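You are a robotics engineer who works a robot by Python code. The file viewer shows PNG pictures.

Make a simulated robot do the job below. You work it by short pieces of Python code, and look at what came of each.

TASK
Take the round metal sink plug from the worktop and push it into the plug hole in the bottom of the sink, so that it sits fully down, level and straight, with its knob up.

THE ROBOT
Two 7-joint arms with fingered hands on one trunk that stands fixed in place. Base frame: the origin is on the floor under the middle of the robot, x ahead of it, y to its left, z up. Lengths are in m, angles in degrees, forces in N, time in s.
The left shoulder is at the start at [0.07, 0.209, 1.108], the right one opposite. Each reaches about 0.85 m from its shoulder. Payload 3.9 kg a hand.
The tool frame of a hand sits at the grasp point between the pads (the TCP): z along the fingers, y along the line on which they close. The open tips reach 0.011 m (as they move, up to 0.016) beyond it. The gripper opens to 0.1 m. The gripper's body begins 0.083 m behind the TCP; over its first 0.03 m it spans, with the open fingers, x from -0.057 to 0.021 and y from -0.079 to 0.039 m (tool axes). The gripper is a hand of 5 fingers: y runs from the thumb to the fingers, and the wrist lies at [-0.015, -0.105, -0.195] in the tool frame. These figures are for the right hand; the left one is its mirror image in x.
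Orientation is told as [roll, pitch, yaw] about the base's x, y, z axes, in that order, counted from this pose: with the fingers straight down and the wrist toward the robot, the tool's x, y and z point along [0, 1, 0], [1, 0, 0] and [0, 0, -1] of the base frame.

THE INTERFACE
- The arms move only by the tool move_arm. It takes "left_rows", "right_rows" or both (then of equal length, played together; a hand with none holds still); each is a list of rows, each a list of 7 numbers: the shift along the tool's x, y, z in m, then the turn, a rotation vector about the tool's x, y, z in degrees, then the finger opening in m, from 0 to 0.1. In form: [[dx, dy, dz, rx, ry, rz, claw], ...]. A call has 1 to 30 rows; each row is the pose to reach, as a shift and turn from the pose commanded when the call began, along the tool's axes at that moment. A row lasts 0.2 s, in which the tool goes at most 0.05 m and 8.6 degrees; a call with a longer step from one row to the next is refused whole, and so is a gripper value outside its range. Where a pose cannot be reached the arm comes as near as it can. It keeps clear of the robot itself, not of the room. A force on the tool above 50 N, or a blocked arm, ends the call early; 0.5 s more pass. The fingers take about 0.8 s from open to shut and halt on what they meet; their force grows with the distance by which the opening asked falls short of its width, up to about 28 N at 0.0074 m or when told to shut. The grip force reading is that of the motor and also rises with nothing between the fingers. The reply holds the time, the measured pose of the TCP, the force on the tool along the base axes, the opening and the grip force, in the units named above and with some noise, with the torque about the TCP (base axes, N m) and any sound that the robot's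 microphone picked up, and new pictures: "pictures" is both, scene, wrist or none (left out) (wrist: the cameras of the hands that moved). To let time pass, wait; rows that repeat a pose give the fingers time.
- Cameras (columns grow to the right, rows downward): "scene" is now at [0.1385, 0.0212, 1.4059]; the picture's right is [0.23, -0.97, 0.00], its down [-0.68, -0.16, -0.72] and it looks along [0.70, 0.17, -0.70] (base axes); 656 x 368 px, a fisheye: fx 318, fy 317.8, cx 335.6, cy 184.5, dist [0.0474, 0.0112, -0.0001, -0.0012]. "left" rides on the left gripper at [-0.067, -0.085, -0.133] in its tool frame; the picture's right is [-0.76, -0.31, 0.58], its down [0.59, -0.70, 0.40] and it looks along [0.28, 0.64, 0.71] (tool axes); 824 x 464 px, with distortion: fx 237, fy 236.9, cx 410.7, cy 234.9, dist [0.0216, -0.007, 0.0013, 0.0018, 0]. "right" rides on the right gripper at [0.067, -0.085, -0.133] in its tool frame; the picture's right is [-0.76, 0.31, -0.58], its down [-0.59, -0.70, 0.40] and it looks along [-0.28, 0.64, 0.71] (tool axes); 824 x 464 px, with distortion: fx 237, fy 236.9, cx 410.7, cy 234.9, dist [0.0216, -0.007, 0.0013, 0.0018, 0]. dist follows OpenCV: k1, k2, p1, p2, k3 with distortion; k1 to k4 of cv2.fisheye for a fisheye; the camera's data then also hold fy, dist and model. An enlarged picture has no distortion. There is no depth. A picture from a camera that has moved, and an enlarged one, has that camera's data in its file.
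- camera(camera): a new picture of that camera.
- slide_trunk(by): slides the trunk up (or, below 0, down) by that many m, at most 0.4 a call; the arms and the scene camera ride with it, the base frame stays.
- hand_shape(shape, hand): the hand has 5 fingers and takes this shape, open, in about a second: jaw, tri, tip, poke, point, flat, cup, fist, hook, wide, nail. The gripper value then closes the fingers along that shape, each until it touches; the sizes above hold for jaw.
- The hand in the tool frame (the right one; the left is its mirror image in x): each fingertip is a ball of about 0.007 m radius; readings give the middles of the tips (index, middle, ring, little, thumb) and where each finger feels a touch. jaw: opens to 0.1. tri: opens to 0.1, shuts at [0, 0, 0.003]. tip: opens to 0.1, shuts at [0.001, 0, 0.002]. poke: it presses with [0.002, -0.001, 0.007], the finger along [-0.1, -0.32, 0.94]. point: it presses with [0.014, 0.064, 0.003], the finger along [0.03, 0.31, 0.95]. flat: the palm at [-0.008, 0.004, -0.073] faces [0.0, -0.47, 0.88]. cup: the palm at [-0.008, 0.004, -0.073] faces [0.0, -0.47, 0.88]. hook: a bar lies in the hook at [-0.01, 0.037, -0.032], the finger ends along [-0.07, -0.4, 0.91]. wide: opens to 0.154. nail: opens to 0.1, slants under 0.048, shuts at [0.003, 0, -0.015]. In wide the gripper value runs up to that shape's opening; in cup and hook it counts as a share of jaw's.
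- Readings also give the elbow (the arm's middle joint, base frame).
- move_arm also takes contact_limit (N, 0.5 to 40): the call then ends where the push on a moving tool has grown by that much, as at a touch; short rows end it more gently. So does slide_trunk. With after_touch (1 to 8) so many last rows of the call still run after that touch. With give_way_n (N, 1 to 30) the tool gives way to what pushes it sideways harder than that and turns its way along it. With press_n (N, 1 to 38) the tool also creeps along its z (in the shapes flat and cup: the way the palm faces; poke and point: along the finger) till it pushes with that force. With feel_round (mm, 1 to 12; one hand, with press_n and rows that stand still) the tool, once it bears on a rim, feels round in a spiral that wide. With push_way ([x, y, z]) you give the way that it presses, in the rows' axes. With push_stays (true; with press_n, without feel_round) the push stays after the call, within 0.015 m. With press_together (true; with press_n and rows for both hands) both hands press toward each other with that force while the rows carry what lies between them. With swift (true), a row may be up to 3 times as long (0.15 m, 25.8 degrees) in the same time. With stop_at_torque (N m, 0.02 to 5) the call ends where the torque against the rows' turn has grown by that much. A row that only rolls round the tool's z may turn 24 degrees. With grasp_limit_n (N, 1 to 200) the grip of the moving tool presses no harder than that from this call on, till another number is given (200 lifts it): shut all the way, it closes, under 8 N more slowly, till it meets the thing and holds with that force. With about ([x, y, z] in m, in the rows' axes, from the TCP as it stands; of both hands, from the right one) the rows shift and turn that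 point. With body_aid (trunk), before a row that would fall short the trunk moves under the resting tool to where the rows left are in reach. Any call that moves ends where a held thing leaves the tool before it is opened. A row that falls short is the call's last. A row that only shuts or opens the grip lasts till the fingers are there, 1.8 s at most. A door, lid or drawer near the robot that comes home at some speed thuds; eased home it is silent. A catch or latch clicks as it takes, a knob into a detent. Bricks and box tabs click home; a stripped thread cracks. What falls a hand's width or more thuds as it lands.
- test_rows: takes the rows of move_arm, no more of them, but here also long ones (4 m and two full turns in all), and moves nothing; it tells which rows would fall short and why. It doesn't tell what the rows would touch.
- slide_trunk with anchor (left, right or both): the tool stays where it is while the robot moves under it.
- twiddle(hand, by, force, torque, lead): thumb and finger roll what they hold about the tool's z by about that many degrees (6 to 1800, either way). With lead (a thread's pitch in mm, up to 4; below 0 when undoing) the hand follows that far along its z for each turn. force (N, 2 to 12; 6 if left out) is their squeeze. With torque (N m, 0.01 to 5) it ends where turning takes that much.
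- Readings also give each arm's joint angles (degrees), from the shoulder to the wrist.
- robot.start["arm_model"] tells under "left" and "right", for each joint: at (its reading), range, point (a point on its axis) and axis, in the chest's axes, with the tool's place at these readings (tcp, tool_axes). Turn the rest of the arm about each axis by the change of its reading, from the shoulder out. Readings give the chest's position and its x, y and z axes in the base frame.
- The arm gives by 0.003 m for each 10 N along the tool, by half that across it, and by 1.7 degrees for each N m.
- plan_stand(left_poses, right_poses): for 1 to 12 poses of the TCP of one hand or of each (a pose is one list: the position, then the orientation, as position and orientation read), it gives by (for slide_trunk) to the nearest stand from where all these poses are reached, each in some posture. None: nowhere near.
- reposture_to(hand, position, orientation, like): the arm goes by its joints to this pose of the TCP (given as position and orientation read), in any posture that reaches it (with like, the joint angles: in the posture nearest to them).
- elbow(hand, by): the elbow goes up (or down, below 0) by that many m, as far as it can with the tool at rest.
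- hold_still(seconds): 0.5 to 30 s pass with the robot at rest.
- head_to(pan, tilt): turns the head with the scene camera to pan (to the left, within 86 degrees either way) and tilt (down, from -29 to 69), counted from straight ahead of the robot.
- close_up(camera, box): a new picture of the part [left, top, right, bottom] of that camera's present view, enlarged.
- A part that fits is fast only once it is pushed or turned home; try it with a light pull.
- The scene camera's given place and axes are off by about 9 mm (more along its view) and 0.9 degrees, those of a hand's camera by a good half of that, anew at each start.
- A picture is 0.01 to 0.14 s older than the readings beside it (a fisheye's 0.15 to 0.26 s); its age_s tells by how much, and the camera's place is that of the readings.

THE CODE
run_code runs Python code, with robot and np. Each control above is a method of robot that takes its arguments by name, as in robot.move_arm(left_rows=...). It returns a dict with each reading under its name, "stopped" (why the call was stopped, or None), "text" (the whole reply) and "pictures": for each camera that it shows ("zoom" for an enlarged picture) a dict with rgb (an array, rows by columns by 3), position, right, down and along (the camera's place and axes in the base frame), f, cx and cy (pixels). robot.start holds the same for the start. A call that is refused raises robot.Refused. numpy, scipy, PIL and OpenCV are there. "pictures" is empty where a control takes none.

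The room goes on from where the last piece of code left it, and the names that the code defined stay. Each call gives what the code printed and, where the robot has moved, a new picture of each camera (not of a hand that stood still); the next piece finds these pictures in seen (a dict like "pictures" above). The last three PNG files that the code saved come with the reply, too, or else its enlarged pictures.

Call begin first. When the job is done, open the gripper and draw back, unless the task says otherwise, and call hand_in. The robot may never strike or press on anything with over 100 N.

Request:
begin()

```text
The code runs in /workdir/runs/start0.
t: 0.0
left_position: [0.3506, 0.4583, 1.1058]
left_orientation: [0.1, 0.0, 24.5]
left_wrist_force: [0.0, -0.8, 0.2]
left_torque: [0.0, 0.01, -0.02]
left_finger_gap: 0.0999
left_finger_force: 0.1
left_shape: jaw
left_fingertips: [[-0.0068, 0.0553, 0.0003], [0.011, 0.0574, 0.0033], [0.0279, 0.0576, -0.0002], [0.0432, 0.0538, -0.0212], [0.0001, -0.0576, 0.003]]
left_joint angles: [122.7, 110.6, 101.7, 125.6, -52.9, -126.7, 78.0]
left_elbow: [0.0024, 0.4892, 1.072]
right_position: [0.5896, -0.0001, 1.1132]
right_orientation: [0.1, -0.2, 24.5]
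right_wrist_force: [0.4, 0.3, -0.3]
right_torque: [-0.02, -0.02, -0.03]
right_finger_gap: 0.1
right_finger_force: 0.1
right_shape: jaw
right_fingertips: [[0.0061, 0.0547, -0.0002], [-0.0108, 0.057, 0.0039], [-0.0284, 0.0567, -0.0004], [-0.0434, 0.0527, -0.0214], [-0.0004, -0.0584, 0.0029]]
right_joint angles: [152.6, 11.2, 37.4, 86.4, -23.1, -49.1, 30.5]
right_elbow: [0.2245, -0.25, 1.3512]
trunk travel left (down, up): [-0.75, 0.09]
chest position: [0.0004, 0.0002, 1.1092]
chest axes: [[1.0, 0.0, 0.0], [0.0, 1.0, 0.0], [0.0, 0.0, 1.0]]
head pan, tilt: [13.5, 44.3]
at 0 s; pictures: scene, right, left
```

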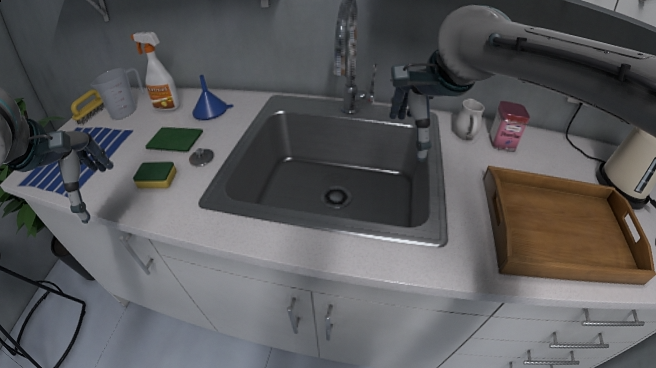

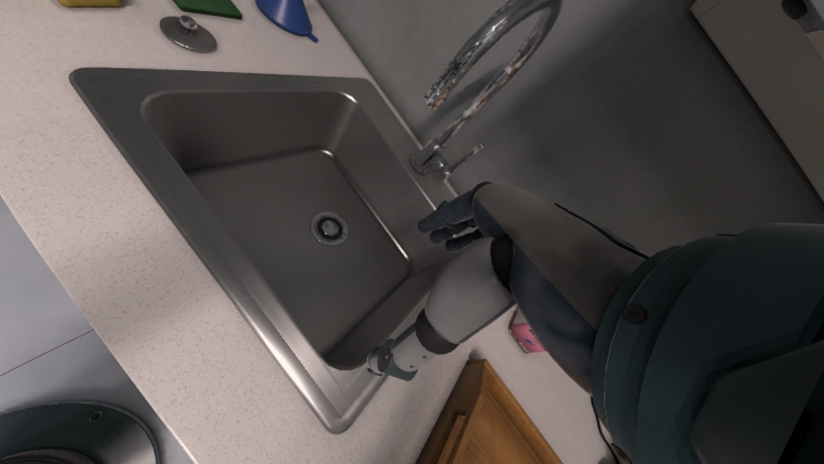

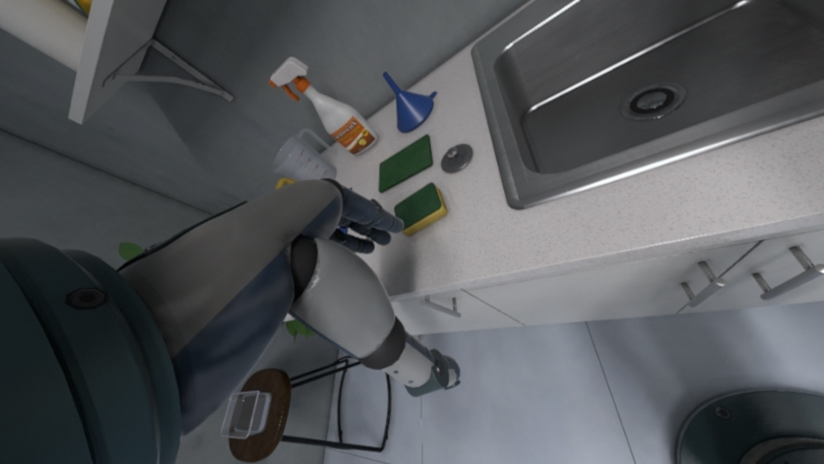

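```python
import pprint
s=robot.start
print(s.keys())
for k,v in s['pictures'].items():
    print(k,{a:b for a,b in v.items() if a!='rgb'})
pprint.pprint(s['arm_model'])
from PIL import Image
z1=robot.close_up(camera='scene',box=[170,130,235,180])
z2=robot.close_up(camera='right',box=[145,0,235,65])
z3=robot.close_up(camera='left',box=[425,130,490,185])
for i,z in enumerate([z1,z2,z3]):
    print({a:b for a,b in z['pictures']['zoom'].items() if a!='rgb'})
```

```text
dict_keys(['stopped', 'text', 't', 'left_position', 'left_orientation', 'left_wrist_force', 'left_torque', 'left_finger_gap', 'left_finger_force', 'left_shape', 'left_fingertips', 'left_joint angles', 'left_elbow', 'right_position', 'right_orientation', 'right_wrist_force', 'right_torque', 'right_finger_gap', 'right_finger_force', 'right_shape', 'right_fingertips', 'right_joint angles', 'right_elbow', 'trunk travel left (down, up)', 'chest position', 'chest axes', 'head pan, tilt', 'pictures', 'arm_model'])
scene {'position': array([0.1385, 0.0212, 1.4059]), 'right': array([ 0.2333, -0.9724,  0.    ]), 'down': array([-0.6788, -0.1628, -0.716 ]), 'along': array([ 0.6963,  0.167 , -0.6981]), 'f': 318.0, 'cx': 335.6, 'cy': 184.5, 'fy': 317.8, 'dist': array([ 0.0474,  0.0112, -0.0001, -0.0012]), 'model': 'fisheye', 'age_s': 0.248}
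right {'position': array([0.4832, 0.0258, 1.2462]), 'right': array([ 0.5929, -0.56  ,  0.5786]), 'down': array([-0.3937, -0.8285, -0.3984]), 'along': array([ 0.7025,  0.0085, -0.7116]), 'f': 237.0, 'cx': 410.7, 'cy': 234.9, 'fy': 236.9, 'dist': array([ 0.0216, -0.007 ,  0.0013,  0.0018,  0.    ]), 'model': 'radial', 'age_s': 0.032}
left {'position': array([0.2999, 0.3617, 1.239 ]), 'right': array([ 0.0342, -0.8158, -0.5773]), 'down': array([-0.8835,  0.2453, -0.399 ]), 'along': array([ 0.4671,  0.5238, -0.7124]), 'f': 237.0, 'cx': 410.7, 'cy': 234.9, 'fy': 236.9, 'dist': array([ 0.0216, -0.007 ,  0.0013,  0.0018,  0.    ]), 'model': 'radial', 'age_s': 0.034}
{'left': {'at': [122.72, 110.6, 101.71, 125.59, -52.94, -126.7, 78.0],
          'axis': [[0.0, -1.0, 0.0],
                   [-0.5405, 0.0, 0.8413],
                   [0.296, -0.9361, 0.1901],
                   [0.6891, 0.0714, -0.7211],
                   [-0.7102, 0.2647, -0.6524],
                   [-0.8145, -0.5694, -0.111],
                   [-0.5479, -0.2504, 0.7982]],
          'point': [[0.07, 0.1395, 0.0],
                    [0.07, 0.2087, 0.0],
                    [0.0444, 0.2896, -0.0164],
                    [0.0043, 0.4887, -0.035],
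                    [0.0852, 0.4887, 0.0422],
                    [0.2478, 0.4281, 0.1917],
                    [0.278, 0.4418, 0.1478]],
          'range': [[-66.0, 170.0],
                    [-23.0, 147.0],
                    [-147.0, 147.0],
                    [2.0, 144.0],
                    [-164.0, 164.0],
                    [-164.0, 164.0],
                    [-172.0, 172.0]],
          'slides': [False, False, False, False, False, False, False],
          'tcp': [0.3499, 0.4582, -0.0032],
          'tool_axes': [[-0.4151, 0.9098, 0.0004],
                        [0.9098, 0.4151, 0.0007],
                        [0.0005, 0.0007, -1.0]]},
 'right': {'at': [152.57, 11.19, 37.39, 86.42, -23.13, -49.05, 30.51],
           'axis': [[0.0, -1.0, 0.0],
                    [0.8876, 0.0, -0.4606],
                    [0.4519, -0.1941, 0.8707],
                    [-0.4679, 0.7794, 0.4166],
                    [0.7862, 0.5824, -0.2065],
                    [0.9032, -0.4079, -0.1339],
                    [0.5484, 0.25, -0.7979]],
           'point': [[0.07, -0.1395, 0.0],
                     [0.07, -0.2088, 0.0],
                     [0.109, -0.2255, 0.0753],
                     [0.2227, -0.247, 0.2431],
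                     [0.3195, -0.1911, 0.2471],
                     [0.4996, -0.0577, 0.1998],
                     [0.5297, -0.0439, 0.156]],
           'range': [[-66.0, 170.0],
                     [-23.0, 147.0],
                     [-147.0, 147.0],
                     [2.0, 144.0],
                     [-164.0, 164.0],
                     [-164.0, 164.0],
                     [-172.0, 172.0]],
           'slides': [False, False, False, False, False, False, False],
           'tcp': [0.5893, -0.0003, 0.005],
           'tool_axes': [[-0.4152, 0.9097, -0.0003],
                         [0.9097, 0.4152, 0.0012],
                         [0.0012, 0.0002, -1.0]]}}
{'position': array([0.1385, 0.0212, 1.4059]), 'right': array([ 0.2333, -0.9724,  0.    ]), 'down': array([-0.6788, -0.1628, -0.716 ]), 'along': array([ 0.6963,  0.167 , -0.6981]), 'f': 2447.2, 'cx': 1423.4, 'cy': 575.5, 'age_s': 0.248}
{'position': array([0.4832, 0.0258, 1.2462]), 'right': array([ 0.5929, -0.56  ,  0.5786]), 'down': array([-0.3937, -0.8285, -0.3984]), 'along': array([ 0.7025,  0.0085, -0.7116]), 'f': 1661.9, 'cx': 1951.4, 'cy': 1641.4, 'age_s': 0.032}
{'position': array([0.2999, 0.3617, 1.239 ]), 'right': array([ 0.0342, -0.8158, -0.5773]), 'down': array([-0.8835,  0.2453, -0.399 ]), 'along': array([ 0.4671,  0.5238, -0.7124]), 'f': 1984.8, 'cx': 21.9, 'cy': 876.5, 'age_s': 0.034}
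at 0 s; pictures: 002_zoom.png, 003_zoom.png, 004_zoom.png
```

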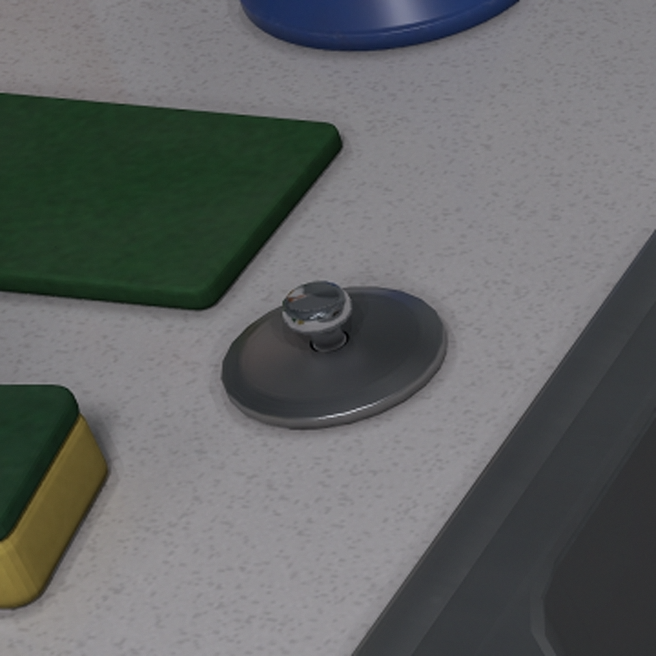

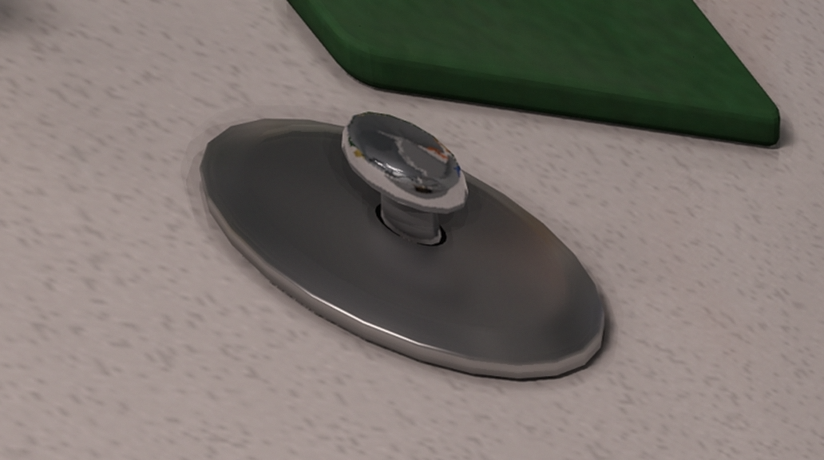

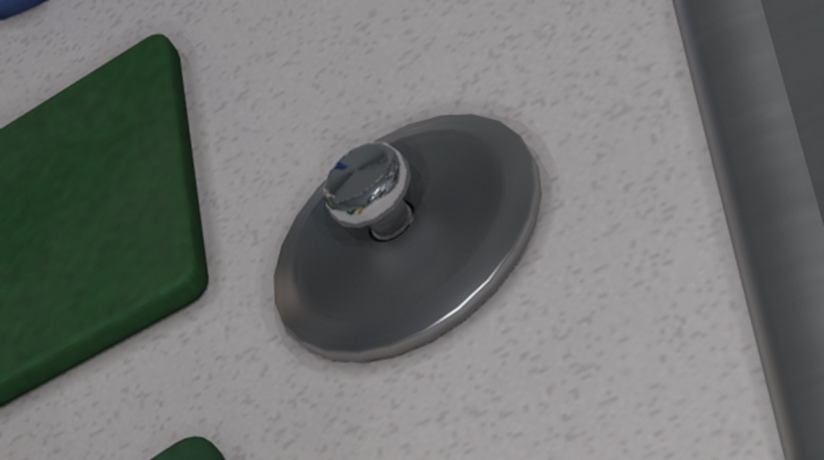

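```python
import cv2
from scipy.spatial.transform import Rotation as Rot
def ray(p,u,v):
    m=p.get('model')
    K=np.array([[p['f'],0,p['cx']],[0,p.get('fy',p['f']),p['cy']],[0,0,1.]])
    pt=np.array([[[u,v]]],float)
    if m=='fisheye': x,y=cv2.fisheye.undistortPoints(pt,K,np.array(p['dist']))[0,0]
    elif m=='radial': x,y=cv2.undistortPoints(pt,K,np.array(p['dist']))[0,0]
    else: x,y=(u-p['cx'])/p['f'],(v-p['cy'])/p['f']
    d=x*np.array(p['right'])+y*np.array(p['down'])+np.array(p['along'])
    return np.array(p['position']),d/np.linalg.norm(d)
def proj(p,X):
    X=np.atleast_2d(np.array(X,float))-p['position']
    c=np.stack([X@p['right'],X@p['down'],X@p['along']],1)
    m=p.get('model')
    K=np.array([[p['f'],0,p['cx']],[0,p.get('fy',p['f']),p['cy']],[0,0,1.]])
    if m=='fisheye': return cv2.fisheye.projectPoints(c[None],np.zeros(3),np.zeros(3),K,np.array(p['dist']))[0].reshape(-1,2)
    d=np.array(p['dist']) if m=='radial' else None
    return cv2.projectPoints(c,np.zeros(3),np.zeros(3),K,d)[0].reshape(-1,2)
def tri(rays):
    A=np.zeros((3,3));b=np.zeros(3)
    for o,d in rays:
        M=np.eye(3)-np.outer(d,d);A+=M;b+=M@o
    X=np.linalg.solve(A,b)
    return X,[round(float(np.linalg.norm(np.cross(X-o,d))),4) for o,d in rays]
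def onz(p,u,v,z):
    o,d=ray(p,u,v);return o+d*(z-o[2])/d[2]
Z=lambda z:z['pictures']['zoom']
p1,p2,p3=Z(z1),Z(z2),Z(z3)
print('knob top',tri([ray(p1,316,299),ray(p2,404,152),ray(p3,362,175)]))
print('stem base',tri([ray(p1,328,342),ray(p2,411,225),ray(p3,391,221)]))
print('disc',tri([ray(p1,335,358),ray(p2,403,250),ray(p3,408,239)]))
d1=Z(robot.close_up(camera='scene',box=[313,172,363,222]))
d2=Z(robot.close_up(camera='right',box=[295,198,365,258]))
d3=Z(robot.close_up(camera='left',box=[610,70,700,130]))
```

```text
knob top (array([0.67058609, 0.50713795, 0.91638231]), [0.0096, 0.0068, 0.006])
stem base (array([0.67081941, 0.50830168, 0.89896043]), [0.0103, 0.0067, 0.0064])
disc (array([0.66824321, 0.50619988, 0.89417551]), [0.01, 0.0066, 0.006])
at 0 s; pictures: 005_zoom.png, 006_zoom.png, 007_zoom.png
```

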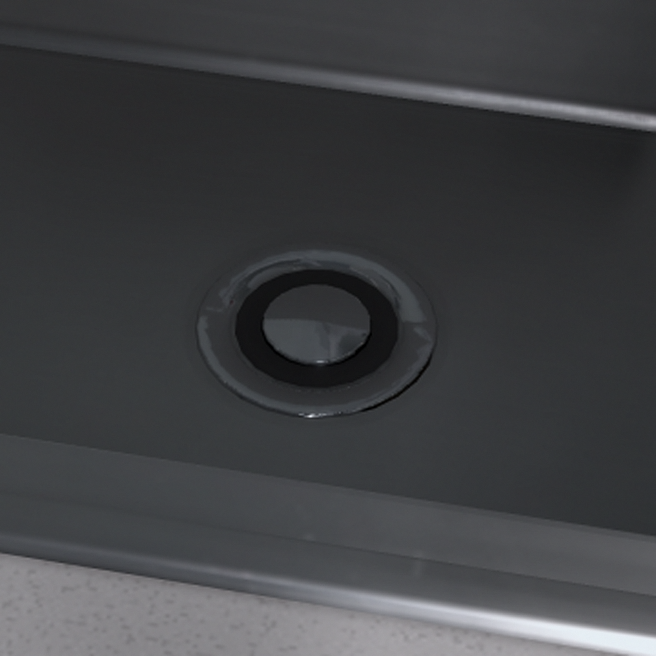

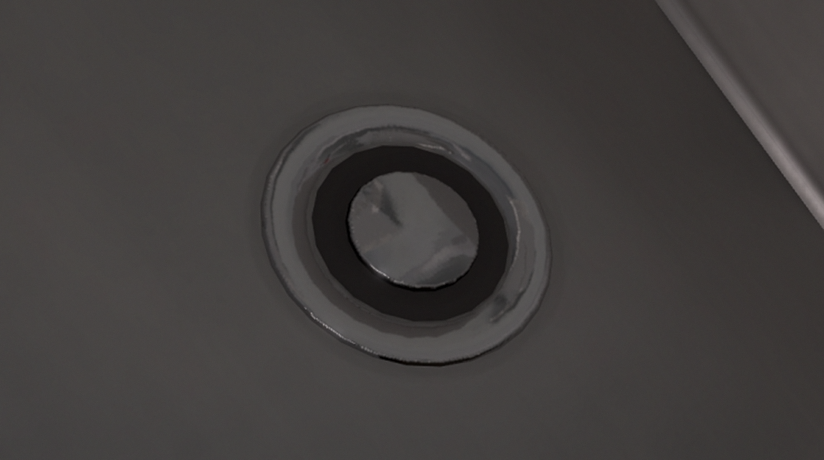

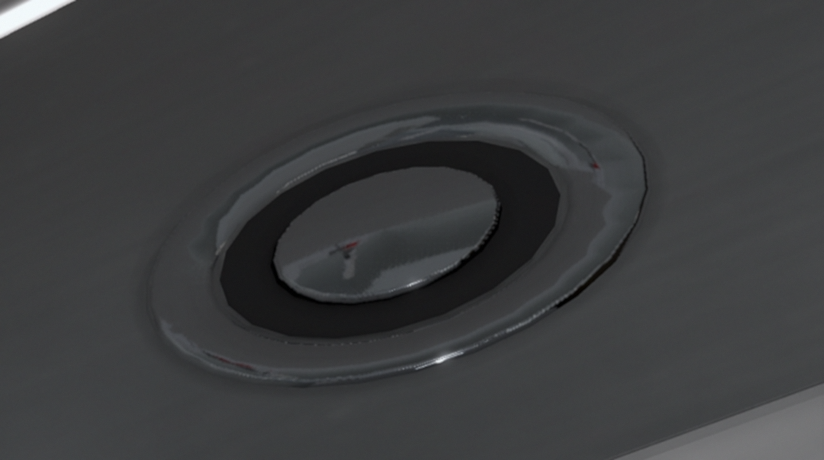

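```python
print('cap',tri([ray(d1,316,323),ray(d2,413,229),ray(d3,386,234)]))
print('ring',tri([ray(d1,316,332),ray(d2,406,234),ray(d3,398,238)]))
def circ(p,pts,z):
    P=np.array([onz(p,u,v,z) for u,v in pts])[:,:2]
    A=np.c_[2*P,np.ones(len(P))];b=(P**2).sum(1)
    s=np.linalg.lstsq(A,b,rcond=None)[0]
    r=np.sqrt(s[2]+s[0]**2+s[1]**2)
    return s[:2].round(4),round(2*r,4),(np.linalg.norm(P-s[:2],axis=1)-r).round(4)
zc=tri([ray(d1,316,332),ray(d2,406,234),ray(d3,398,238)])[0][2]
print('outer',circ(d2,[(262,215),(385,105),(550,255),(430,365),(310,315),(490,150)],zc))
print('dark',circ(d2,[(312,215),(395,146),(508,245),(425,321)],zc))
print('cap',circ(d2,[(348,215),(405,172),(478,240),(425,288)],zc))
print('plug',circ(p3,[(275,285),(350,361),(541,190),(465,114),(470,310)],0.893))
print('knob',circ(p3,[(324,195),(378,142),(410,175),(355,227)],0.912))
S=s['pictures']
for nm,uv in dict(fl=(200,206),fr=(446,245),bl=(272,95),rimfl=(226,192),rimfr=(428,225),rimbl=(273,111),rimbr=(420,125),cl=(60,207),cr=(400,291)).items():
    print(nm,onz(S['scene'],*uv,0.895).round(3))
print('tap tip',tri([ray(S['scene'],339,75),ray(S['right'],431,103)]))
print('tap base',tri([ray(S['scene'],350,110),ray(S['right'],417,165)]))
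```

```text
cap (array([0.77485867, 0.16079675, 0.72761032]), [0.0111, 0.0077, 0.0037])
ring (array([0.77113338, 0.15984115, 0.72791769]), [0.0115, 0.0078, 0.0041])
outer (array([0.7787, 0.1538]), np.float64(0.0902), array([ 0.0002,  0.0006,  0.0008, -0.0001, -0.0004, -0.0012]))
dark (array([0.7792, 0.1539]), np.float64(0.0617), array([ 0.0003, -0.0003,  0.0003, -0.0003]))
cap (array([0.7801, 0.1546]), np.float64(0.0411), array([ 0.0002, -0.0002,  0.0002, -0.0002]))
plug (array([0.678 , 0.5053]), np.float64(0.0731), array([-0.0002,  0.0003, -0.0002,  0.0002, -0.0001]))
knob (array([0.6792, 0.5057]), np.float64(0.0247), array([-0.0004,  0.0004, -0.0004,  0.0004]))
fl [0.509 0.426 0.895]
fr [ 0.531 -0.112  0.895]
bl [1.022 0.455 0.895]
rimfl [0.564 0.385 0.895]
rimfr [ 0.575 -0.073  0.895]
rimbl [0.923 0.41  0.895]
rimbr [ 0.952 -0.041  0.895]
cl [0.391 0.844 0.895]
cr [ 0.412 -0.03   0.895]
tap tip (array([0.83575702, 0.17938846, 1.0818443 ]), [0.0036, 0.0036])
tap base (array([1.06905581, 0.19329528, 0.84031543]), [0.0007, 0.0007])
at 0 s; pictures: none, as the robot has not moved
```

```python
R0=np.array([[0,1,0],[1,0,0],[0,0,-1.]]).T
def RM(o): return Rot.from_euler('xyz',o,degrees=True).as_matrix()@R0
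def RO(R): return Rot.from_matrix(R@R0.T).as_euler('xyz',degrees=True)
last=dict(robot.start)
def upd(r):
    for k,v in r.items():
        if k!='pictures': last[k]=v
    return r
grip={'left':0.1,'right':0.1}
def mkrows(h,pos,ori=None,g=None,step=0.03,astep=6,n=None):
    p0=np.array(last[h+'_position']);Ra=RM(last[h+'_orientation'])
    Rb=Ra if ori is None else RM(ori)
    d=Ra.T@(np.array(pos)-p0);rv=Rot.from_matrix(Ra.T@Rb).as_rotvec(degrees=True)
    if n is None: n=int(max(1,np.ceil(np.linalg.norm(d)/step),np.ceil(np.linalg.norm(rv)/astep)))
    g=grip[h] if g is None else g
    return [list(map(float,np.r_[d*(i+1)/n,rv*(i+1)/n,g])) for i in range(n)]
def show(r,h):
    print(h,'pos',r[h+'_position'],'ori',r[h+'_orientation'],'F',r[h+'_wrist_force'],'T',r[h+'_torque'],'gap',r[h+'_finger_gap'],'gf',r[h+'_finger_force'],'elb',r[h+'_elbow'],'stopped',r['stopped'])
def go(h,pos,ori=None,g=None,step=0.03,astep=6,n=None,**kw):
    rows=mkrows(h,pos,ori,g,step,astep,n)
    if g is not None: grip[h]=g
    r=upd(robot.move_arm(**{h+'_rows':rows},**kw));show(r,h);return r
for yaw in (-20,0,20):
  for pitch in (0,-10):
    r=robot.plan_stand(left_poses=[[0.675,0.506,0.91,0,pitch,yaw],[0.775,0.157,0.745,0,pitch,yaw],[0.74,0.16,0.96,0,pitch,yaw]])
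    print(yaw,pitch,r['text'])
print(robot.test_rows(left_rows=mkrows('left',[0.675,0.506,0.91],[0,0,20],n=4))['text'])
print(robot.test_rows(left_rows=mkrows('left',[0.775,0.157,0.745],[0,0,0],n=4))['text'])
```

```text
-20 0 by: None
-20 -10 by: None
0 0 by: None
0 -10 by: -0.1
20 0 by: None
20 -10 by: -0.1
every row is in reach
left fingertips at the last pose, as now bent (base frame): [[0.728, 0.519, 0.91], [0.724, 0.536, 0.906], [0.719, 0.552, 0.91], [0.711, 0.565, 0.931], [0.62, 0.486, 0.907]]
every row is in reach
left fingertips at the last pose, as now bent (base frame): [[0.83, 0.151, 0.745], [0.832, 0.168, 0.741], [0.833, 0.185, 0.745], [0.829, 0.2, 0.766], [0.717, 0.157, 0.742]]
at 0 s; pictures: scene
```

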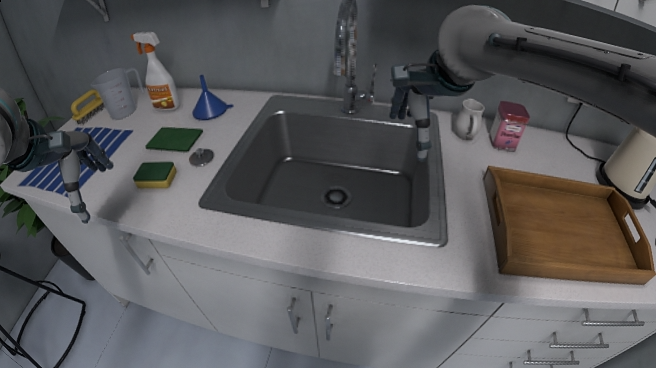

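```python
AM=s['arm_model']
def fk(h,q,chest):
    m=AM[h];T=np.eye(4);pts=[]
    for i in range(7):
        a=np.array(m['axis'][i]);p=np.array(m['point'][i])
        pts.append((T@np.r_[p,1])[:3]+chest)
        R=Rot.from_rotvec(a/np.linalg.norm(a)*np.radians(q[i]-m['at'][i])).as_matrix()
        M=np.eye(4);M[:3,:3]=R;M[:3,3]=p-R@p;T=T@M
    return (T@np.r_[m['tcp'],1])[:3]+chest,T[:3,:3]@np.array(m['tool_axes']).T,np.array(pts)
ch=np.array(s['chest position'])
p,R,pts=fk('left',s['left_joint angles'],ch);print(p,RO(R));print(pts.round(3))
q=list(s['left_joint angles'])
for e in (2,10,20,30,45):
    q[3]=e;p,R,pts=fk('left',q,ch);print(e,np.linalg.norm(pts[5]-pts[1]))
for P in ([0.675,0.506,0.91],[0.675,0.506,0.98],[0.775,0.157,0.745],[0.775,0.157,0.80],[0.74,0.16,0.96]):
  for yaw in (0,20):
    W=np.array(P)+RM([0,0,yaw])@np.array([0.015,-0.105,-0.195])
    print(P,yaw,robot.plan_stand(left_poses=[P+[0,0,yaw]])['text'],np.linalg.norm(W-[0.07,0.209,1.108]).round(3))
```

```text
[0.35028078 0.45820016 1.10580195] [1.83478398e-02 5.74910198e-03 2.44898309e+01]
[[0.07  0.14  1.109]
 [0.07  0.209 1.109]
 [0.045 0.29  1.093]
 [0.005 0.489 1.074]
 [0.086 0.489 1.151]
 [0.248 0.428 1.301]
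 [0.278 0.442 1.257]]
2 0.6260060630312808
10 0.6278744928257509
20 0.6259343811663264
30 0.6192592970952849
45 0.6004917601582552
[0.675, 0.506, 0.91] 0 by: 0.0 0.589
[0.675, 0.506, 0.91] 20 by: 0.0 0.572
[0.675, 0.506, 0.98] 0 by: 0.0 0.593
[0.675, 0.506, 0.98] 20 by: 0.0 0.576
[0.775, 0.157, 0.745] 0 by: None 0.624
[0.775, 0.157, 0.745] 20 by: None 0.629
[0.775, 0.157, 0.8] 0 by: None 0.612
[0.775, 0.157, 0.8] 20 by: None 0.616
[0.74, 0.16, 0.96] 0 by: 0.0 0.568
[0.74, 0.16, 0.96] 20 by: 0.0 0.573
at 0 s; pictures: scene
```

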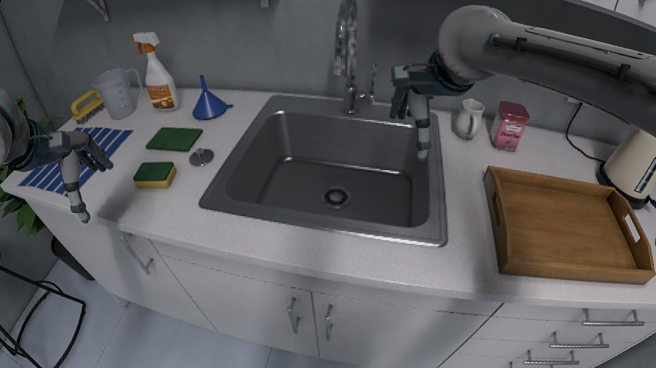

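```python
views=[]
def zoom_at(h,X,half=45):
    p=robot.camera(camera=h)['pictures'][h]
    u,v=proj(p,X)[0]
    H,W=p['rgb'].shape[:2]
    hw=half*W/H if h!='scene' else half
    box=[int(max(0,u-hw)),int(max(0,v-half)),int(min(W,u+hw)),int(min(H,v+half))]
    z=Z(robot.close_up(camera=h,box=box))
    z['tcp']=np.array(last[h+'_position']) if h!='scene' else None
    z['ori']=np.array(last[h+'_orientation']) if h!='scene' else None
    return p,z
r=upd(robot.hand_shape(shape='tri',hand='left'));print(r['left_fingertips'])
r=go('left',[0.60,0.49,1.03],[0,0,20])
plug=np.array([0.676,0.506,0.90])
views.append(zoom_at('left',plug,40))
```

```text
[[-0.0078, 0.0548, 0.0004], [0.0085, 0.0569, 0.0039], [0.0241, -0.0153, -0.0349], [0.0344, -0.0125, -0.042], [0.0001, -0.0576, 0.003]]
left pos [0.6005, 0.4907, 1.0286] ori [0.1, 0.1, 20.0] F [-0.1, 0.7, -0.3] T [0.02, 0.01, 0.02] gap 0.0999 gf 0.1 elb [0.1676, 0.4778, 1.1436] stopped None
at 3 s; pictures: scene, left, 031_zoom.png
```

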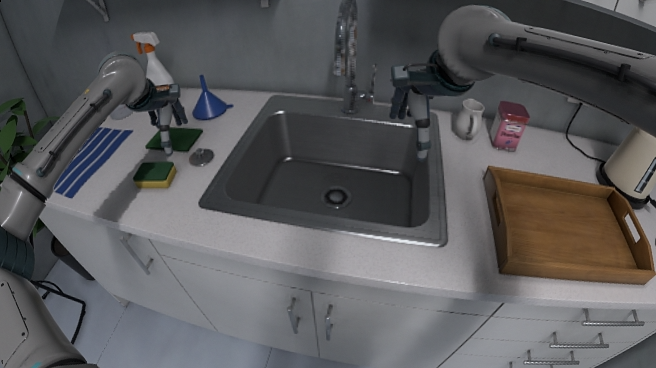

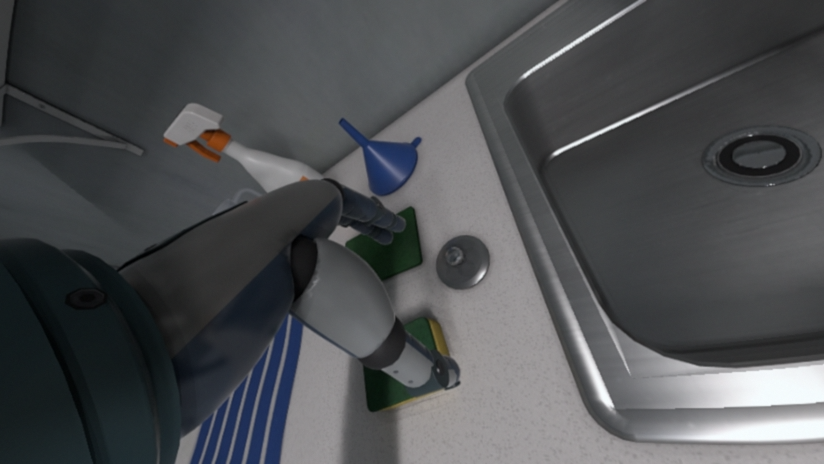

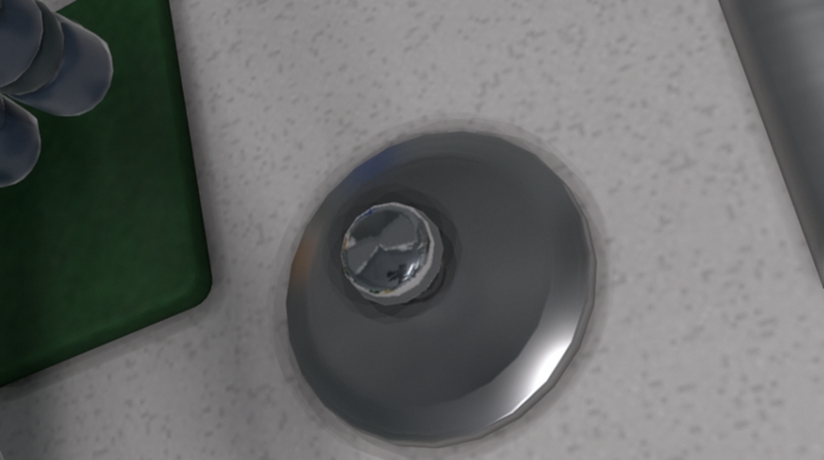

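```python
r=go('left',[0.57,0.43,0.97],[0,0,20]);views.append(zoom_at('left',plug,45))
r=go('left',[0.66,0.47,0.97],[0,0,50]);views.append(zoom_at('left',plug,55))
r=go('left',[0.665,0.53,0.97],[0,0,-5]);views.append(zoom_at('left',plug,55))
```

```text
left pos [0.5695, 0.4311, 0.9696] ori [0.2, -0.2, 20.0] F [0.8, -0.1, -0.1] T [0.01, 0.01, 0.0] gap 0.0999 gf 0.0 elb [0.1392, 0.4872, 1.1286] stopped None
left pos [0.6596, 0.4694, 0.9706] ori [-0.2, 0.2, 49.9] F [0.5, 0.5, -0.5] T [0.02, 0.03, 0.01] gap 0.0999 gf 0.1 elb [0.2445, 0.434, 1.1522] stopped None
left pos [0.6649, 0.527, 0.9707] ori [-0.1, 0.1, -5.0] F [-0.1, 0.3, 0.6] T [0.01, 0.0, -0.02] gap 0.0999 gf 0.0 elb [0.2455, 0.4408, 1.1334] stopped None
at 8 s; pictures: scene, left, 035_zoom.png, 038_zoom.png, 041_zoom.png
```

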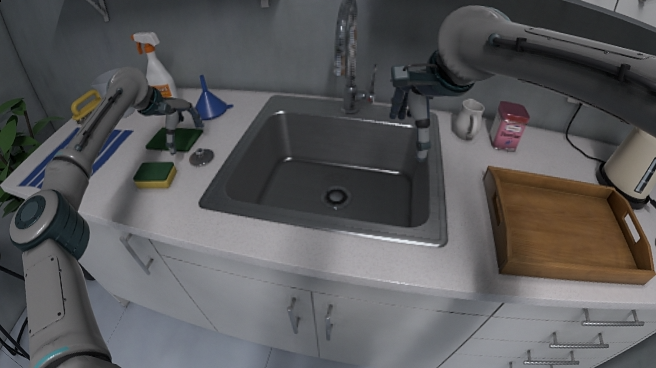

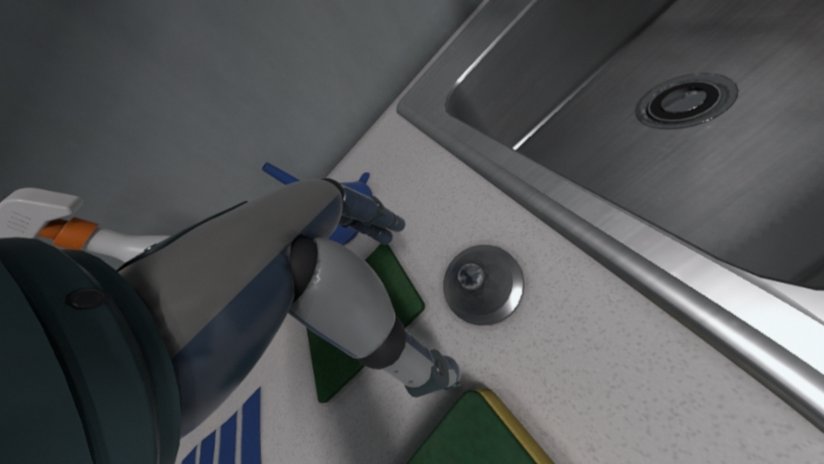

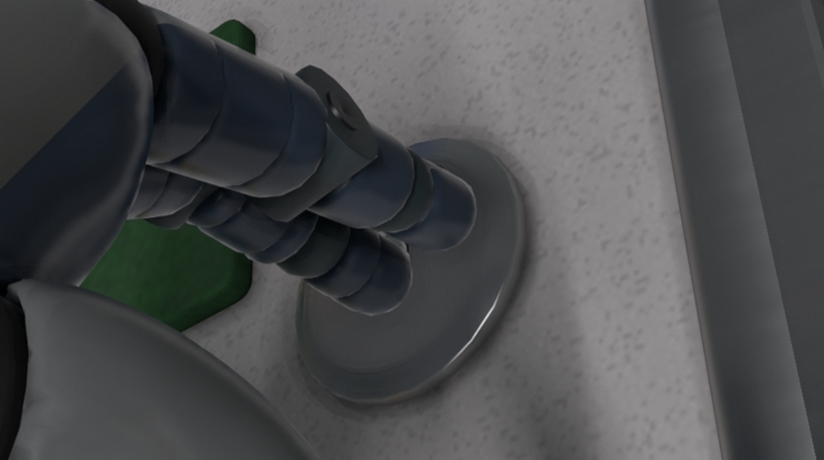

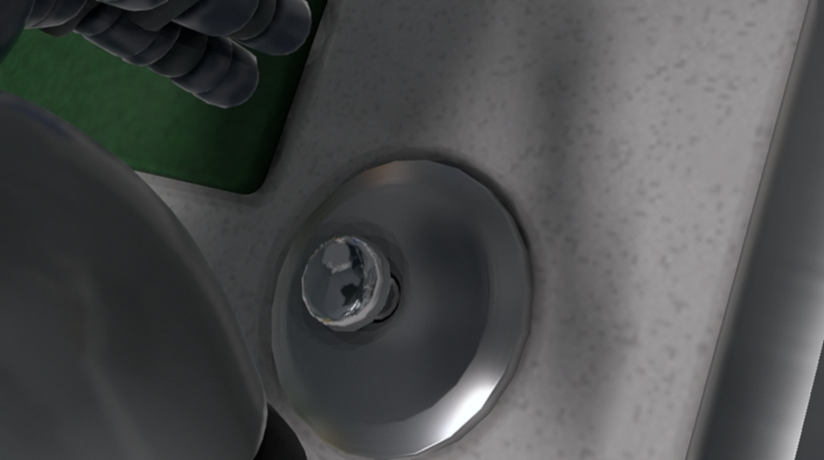

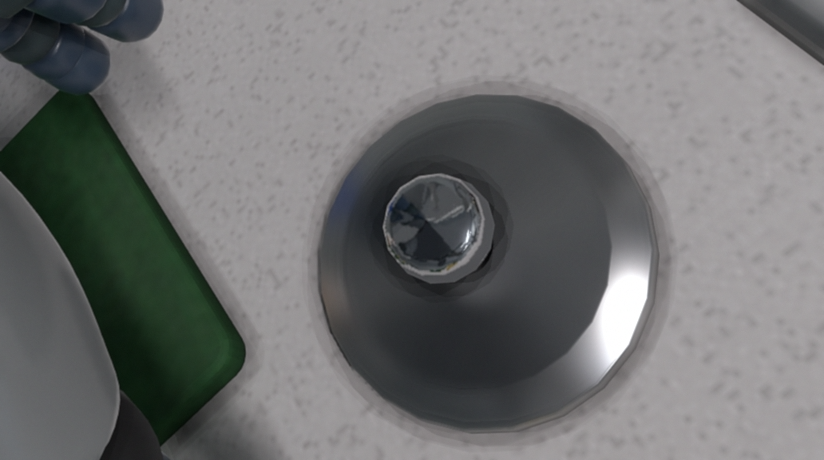

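```python
from scipy.optimize import least_squares
zs=[views[0][1],views[1][1],views[2][1],views[3][1],p3]
print(tri([ray(zs[0],380,247),ray(zs[2],333,276),ray(zs[3],428,221),ray(p3,362,175)]))
rim=[[(287,305),(330,405),(425,446),(520,415),(596,275),(560,180),(460,132),(370,160),(305,235)],
     [(297,320),(320,385),(365,403),(440,378),(505,310),(525,230),(500,165),(455,139)],
     [(272,335),(295,415),(420,455),(495,405),(532,290),(505,210),(415,160),(345,185),(290,255)],
     [(319,270),(350,365),(410,415),(490,432),(590,395),(658,265),(625,160),(560,110),(490,95),(400,120),(340,190)],
     [(275,285),(350,361),(541,190),(465,114),(470,310)]]
for z,pts in zip(zs,rim):
    print([circ(z,pts,zz)[:2] for zz in (0.885,0.895,0.905)])
for z in zs[:4]:
    R=RM(z['ori'])
    print(proj(z,[z['tcp']+R@np.array(t) for t in last['left_fingertips'][:2]]).round(0))
# feature tracks in the wide pictures
sift=cv2.SIFT_create(4000,contrastThreshold=0.01)
wide=[v[0] for v in views]+[s['pictures']['left']]
for w in wide: print(w['position'])
```

```text
(array([0.65810685, 0.49778903, 0.93419963]), [0.0018, 0.0002, 0.0014, 0.001])
[(array([0.67  , 0.5097]), np.float64(0.0756)), (array([0.6654, 0.5057]), np.float64(0.0729)), (array([0.6608, 0.5017]), np.float64(0.0702))]
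[(array([0.6783, 0.5211]), np.float64(0.0779)), (array([0.6706, 0.5127]), np.float64(0.0743)), (array([0.663 , 0.5044]), np.float64(0.0707))]
[(array([0.658 , 0.5156]), np.float64(0.0785)), (array([0.658 , 0.5086]), np.float64(0.0749)), (array([0.6579, 0.5017]), np.float64(0.0714))]
[(array([0.6709, 0.5008]), np.float64(0.078)), (array([0.6665, 0.4993]), np.float64(0.0744)), (array([0.662 , 0.4978]), np.float64(0.0709))]
[(array([0.6867, 0.5086]), np.float64(0.0748)), (array([0.6758, 0.5045]), np.float64(0.0727)), (array([0.6649, 0.5003]), np.float64(0.0706))]
[[ 79.  57.]
 [ 10. 122.]]
[[444. 200.]
 [382. 258.]]
[[282.  21.]
 [232.  68.]]
[[130.   0.]
 [ 80.  47.]]
[0.543 0.4   1.162]
[0.5122 0.3404 1.1016]
[0.6569 0.3629 1.1046]
[0.5742 0.4684 1.1037]
[0.2999 0.3617 1.239 ]
at 8 s; pictures: none, as the robot has not moved
```

```python
def corr(p,e):
    B=np.array([p['right'],p['down'],p['along']]).T
    q=dict(p);q['position']=np.array(p['position'])+B@e[:3]
    B2=B@Rot.from_rotvec(e[3:6]).as_matrix()
    q['right'],q['down'],q['along']=B2.T
    return q
def ortho(p,z,x0,x1,y0,y1,res):
    xs=np.arange(x1,x0,-res);ys=np.arange(y1,y0,-res)
    X,Y=np.meshgrid(xs,ys,indexing='ij')
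    uv=proj(p,np.c_[X.ravel(),Y.ravel(),np.full(X.size,z)]).reshape(X.shape+(2,)).astype(np.float32)
    return cv2.remap(np.ascontiguousarray(p['rgb']),uv[...,0],uv[...,1],cv2.INTER_CUBIC),uv
def resid(x):
    e=x[:6];c=x[6:9];r=x[9];za=x[10];out=[]
    for z,pts in zip(zs,rim):
        q=corr(z,e)
        for u,v in pts: out.append((np.linalg.norm(onz(q,u,v,c[2])[:2]-c[:2])-r)/0.0005)
    for z,uv in ((zs[0],(380,247)),(zs[2],(333,276)),(zs[3],(428,221)),(p3,(362,175))):
        o,d=ray(corr(z,e),*uv);out+=list(np.cross(np.r_[c[:2],za]-o,d)/0.0006)
    # index tip ball centre
    for z,uv in ((zs[1],(441,214)),):
        o,d=ray(corr(z,e),*uv);X=z['tcp']+RM(z['ori'])@np.array([-0.0078,0.0548,0.0004]);out+=list(np.cross(X-o,d)/0.0015)
    out+=list(e[:3]/0.003)+list(e[3:]/np.radians(0.35))
    return np.array(out)
sol=least_squares(resid,np.r_[np.zeros(6),0.657,0.497,0.91,0.035,0.934],x_scale=0.001)
print(sol.x.round(4),np.degrees(sol.x[3:6]),np.sqrt(np.mean(sol.fun**2)))
print(np.sqrt(np.diag(np.linalg.inv(sol.jac.T@sol.jac))).round(4))
eL=sol.x[:6]
ims=[ortho(corr(w,eL),0.908,0.52,0.80,0.36,0.62,0.0007)[0] for w in wide[:4]]
Image.fromarray(np.vstack([np.hstack(ims[:2]),np.hstack(ims[2:])])).save('o.png')
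```

```text
[-7.000e-04 -6.000e-04 -1.400e-03  3.900e-03  2.900e-03 -2.500e-03
  6.585e-01  4.961e-01  9.142e-01  3.420e-02  9.367e-01] [ 0.22313769  0.16696305 -0.14496846] 1.3804589114555512
[0.0011 0.0008 0.0014 0.0016 0.0021 0.0023 0.0004 0.0003 0.0017 0.0001
 0.0018]
at 8 s; pictures: o.png
```

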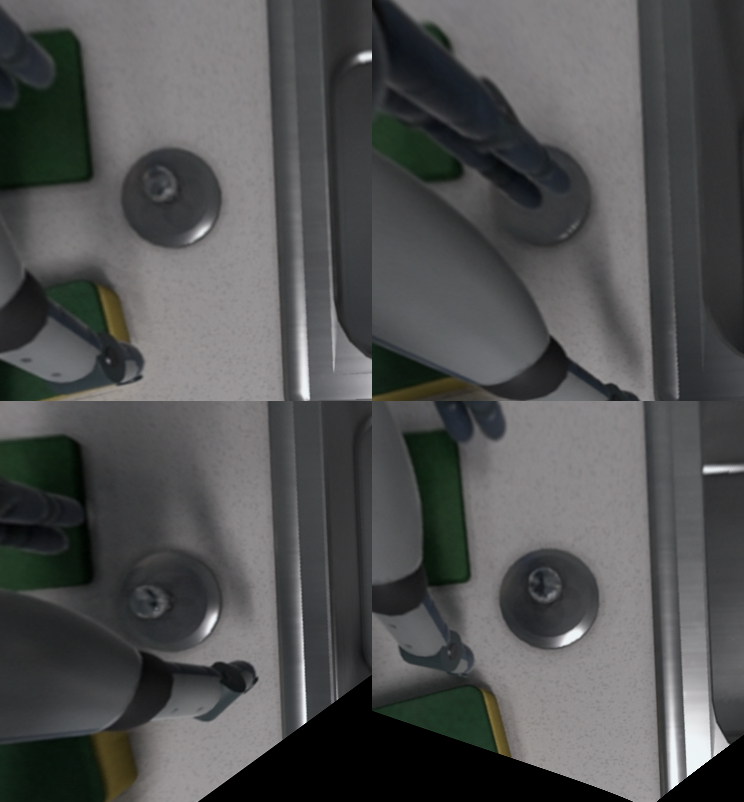

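```python
plugc=sol.x[6:9].copy();knobtop=sol.x[10]
W=[corr(w,eL) for w in wide]
print('drain',tri([ray(W[0],760,155),ray(W[3],686,101),ray(corr(d3,eL),398,238)]))
r=go('right',[0.56,-0.10,1.13],[0,0,24.5])
r=go('left',[0.62,0.45,1.02],[0,0,0])
r=go('left',[0.62,0.28,1.02],[0,0,0])
dv=[zoom_at('left',[0.765,0.16,0.745],35)]
```

```text
drain (array([0.76604554, 0.15825115, 0.74197323]), [0.0017, 0.0013, 0.0012])
right pos [0.5595, -0.0986, 1.1294] ori [0.1, -0.2, 24.5] F [0.3, 0.5, 0.3] T [-0.06, 0.02, 0.01] gap 0.1 gf 0.0 elb [0.1764, -0.3214, 1.3545] stopped None
left pos [0.6184, 0.4525, 1.0207] ori [0.2, -0.4, -0.1] F [-0.1, 0.5, -0.1] T [0.01, -0.02, -0.01] gap 0.0999 gf 0.0 elb [0.1826, 0.4758, 1.1423] stopped None
left pos [0.6189, 0.2784, 1.0199] ori [0.1, 0.1, 0.0] F [-0.2, -0.2, -0.1] T [-0.02, 0.01, 0.0] gap 0.0999 gf 0.1 elb [0.2231, 0.4496, 1.1566] stopped None
at 13 s; pictures: scene, right, left, 047_zoom.png
```

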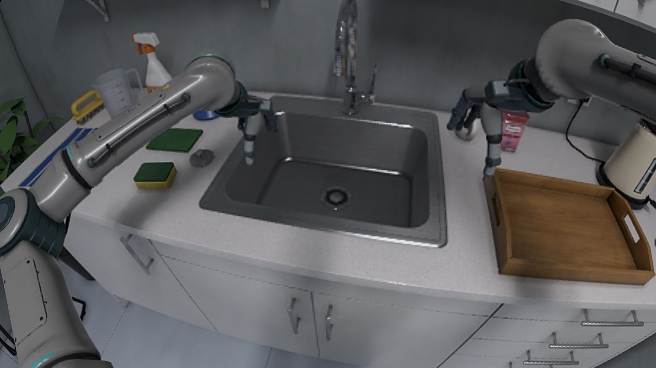

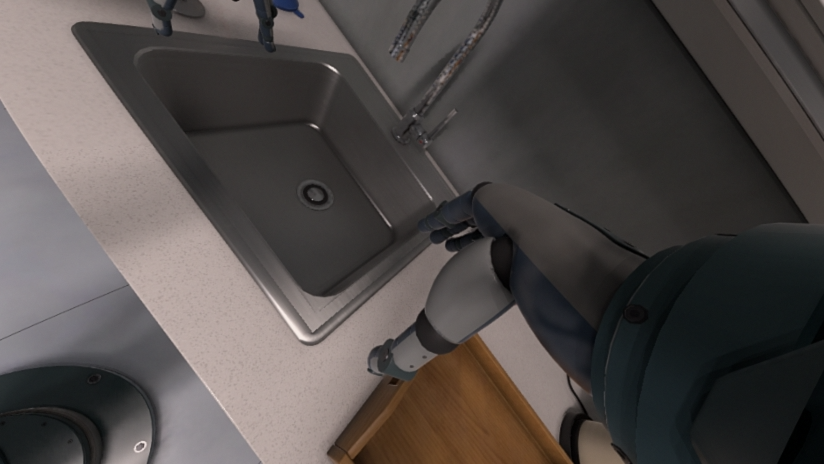

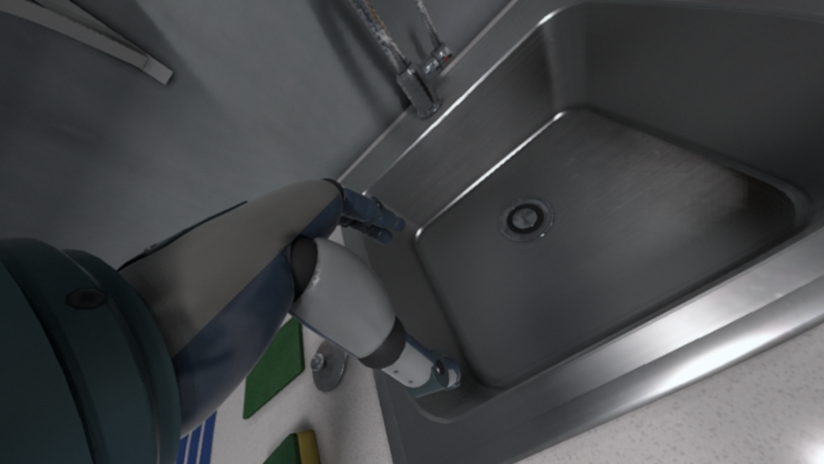

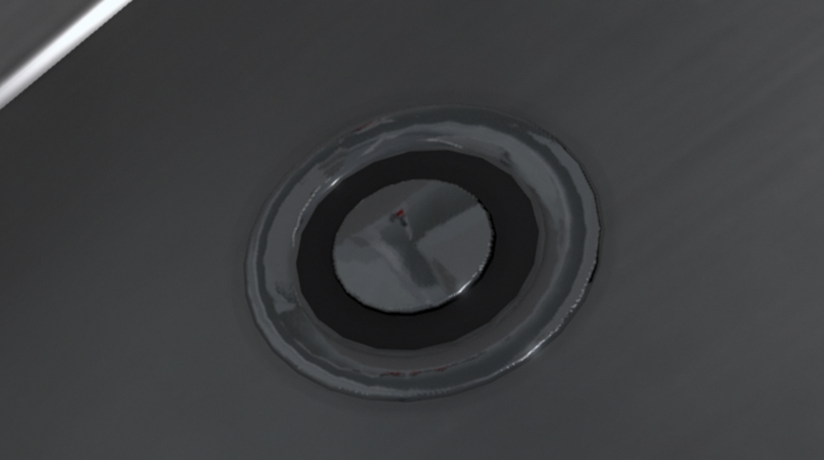

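```python
pl=corr(dv[0][0],eL);pr=seen['right'];pr0=s['pictures']['right']
print('tap tip',tri([ray(pr,397,57),ray(pr0,431,103),ray(S['scene'],339,75)]))
print('tap base',tri([ray(pr,402,134),ray(pr0,419,165),ray(pl,428,108)]))
im,uv=ortho(pl,0.912,0.40,1.05,-0.15,0.5,0.001)
im2,uv=ortho(pr,0.912,0.40,1.05,-0.15,0.5,0.001)
for I in (im,im2):
    for k in range(0,650,50):
        cv2.line(I,(0,k),(12,k),(255,255,0));cv2.putText(I,'%.2f'%(1.05-k/1000),(14,k+4),0,0.4,(255,255,0))
        cv2.line(I,(k,0),(k,12),(255,255,0));cv2.putText(I,'%.2f'%(0.5-k/1000),(k-12,24),0,0.4,(255,255,0))
Image.fromarray(np.hstack([im,im2])).save('o.png')
```

```text
tap tip (array([0.81524063, 0.17316971, 1.09283118]), [0.003, 0.0037, 0.0051])
tap base (array([0.99552311, 0.16964891, 0.90110256]), [0.0029, 0.0049, 0.002])
at 13 s; pictures: o.png
```

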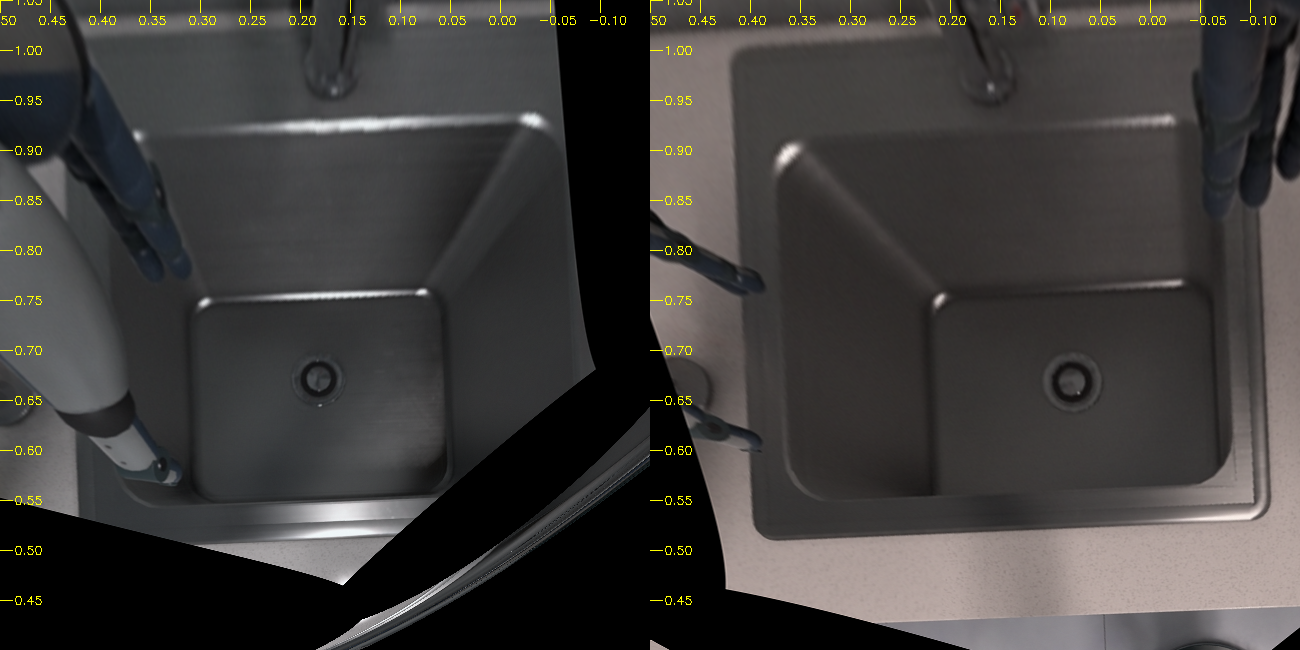

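```python
def clear():
    p,R,pts=fk('left',last['left_joint angles'],np.array(last['chest position']))
    a,b=pts[3],pts[5]
    t=(0.555-a[0])/(b[0]-a[0])
    print('q',last['left_joint angles'],'chest',last['chest position'],'wrist',b.round(3),'forearm at rim',(a+t*(b-a)).round(3))
def settle(h='left',sec=0.5):
    r=upd(robot.hold_still(seconds=sec));show(r,h);return r
r=go('left',[0.68,0.20,0.95],[0,0,0],g=0.06);clear()
r=go('left',[0.72,0.19,0.86],[0,0,0]);clear();settle()
dv.append(zoom_at('left',[0.765,0.16,0.745],60))
```

```text
left pos [0.6819, 0.2011, 0.9499] ori [0.0, 0.2, -0.1] F [0.4, -0.6, 0.2] T [-0.02, 0.02, 0.01] gap 0.0596 gf 0.1 elb [0.2893, 0.3912, 1.1489] stopped None
q [101.4, 45.3, 79.9, 82.7, -86.4, -71.2, 62.9] chest [0.0, 0.0003, 1.1076] wrist [0.578 0.216 1.146] forearm at rim [0.555 0.23  1.146]
left pos [0.7219, 0.1904, 0.8593] ori [-0.2, -0.1, 0.5] F [0.3, -0.6, -0.5] T [0.02, 0.05, 0.0] gap 0.0584 gf 0.1 elb [0.3207, 0.3576, 1.1052] stopped None
q [91.8, 36.7, 78.5, 69.5, -93.7, -59.4, 59.2] chest [-0.0004, 0.0015, 1.1036] wrist [0.615 0.206 1.054] forearm at rim [0.555 0.237 1.064]
left pos [0.7217, 0.1904, 0.8597] ori [-0.2, -0.2, 0.5] F [0.2, 0.1, 0.5] T [0.02, 0.02, 0.01] gap 0.0584 gf 0.1 elb [0.3167, 0.3577, 1.1057] stopped None
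at 16 s; pictures: scene, left, 053_zoom.png
```

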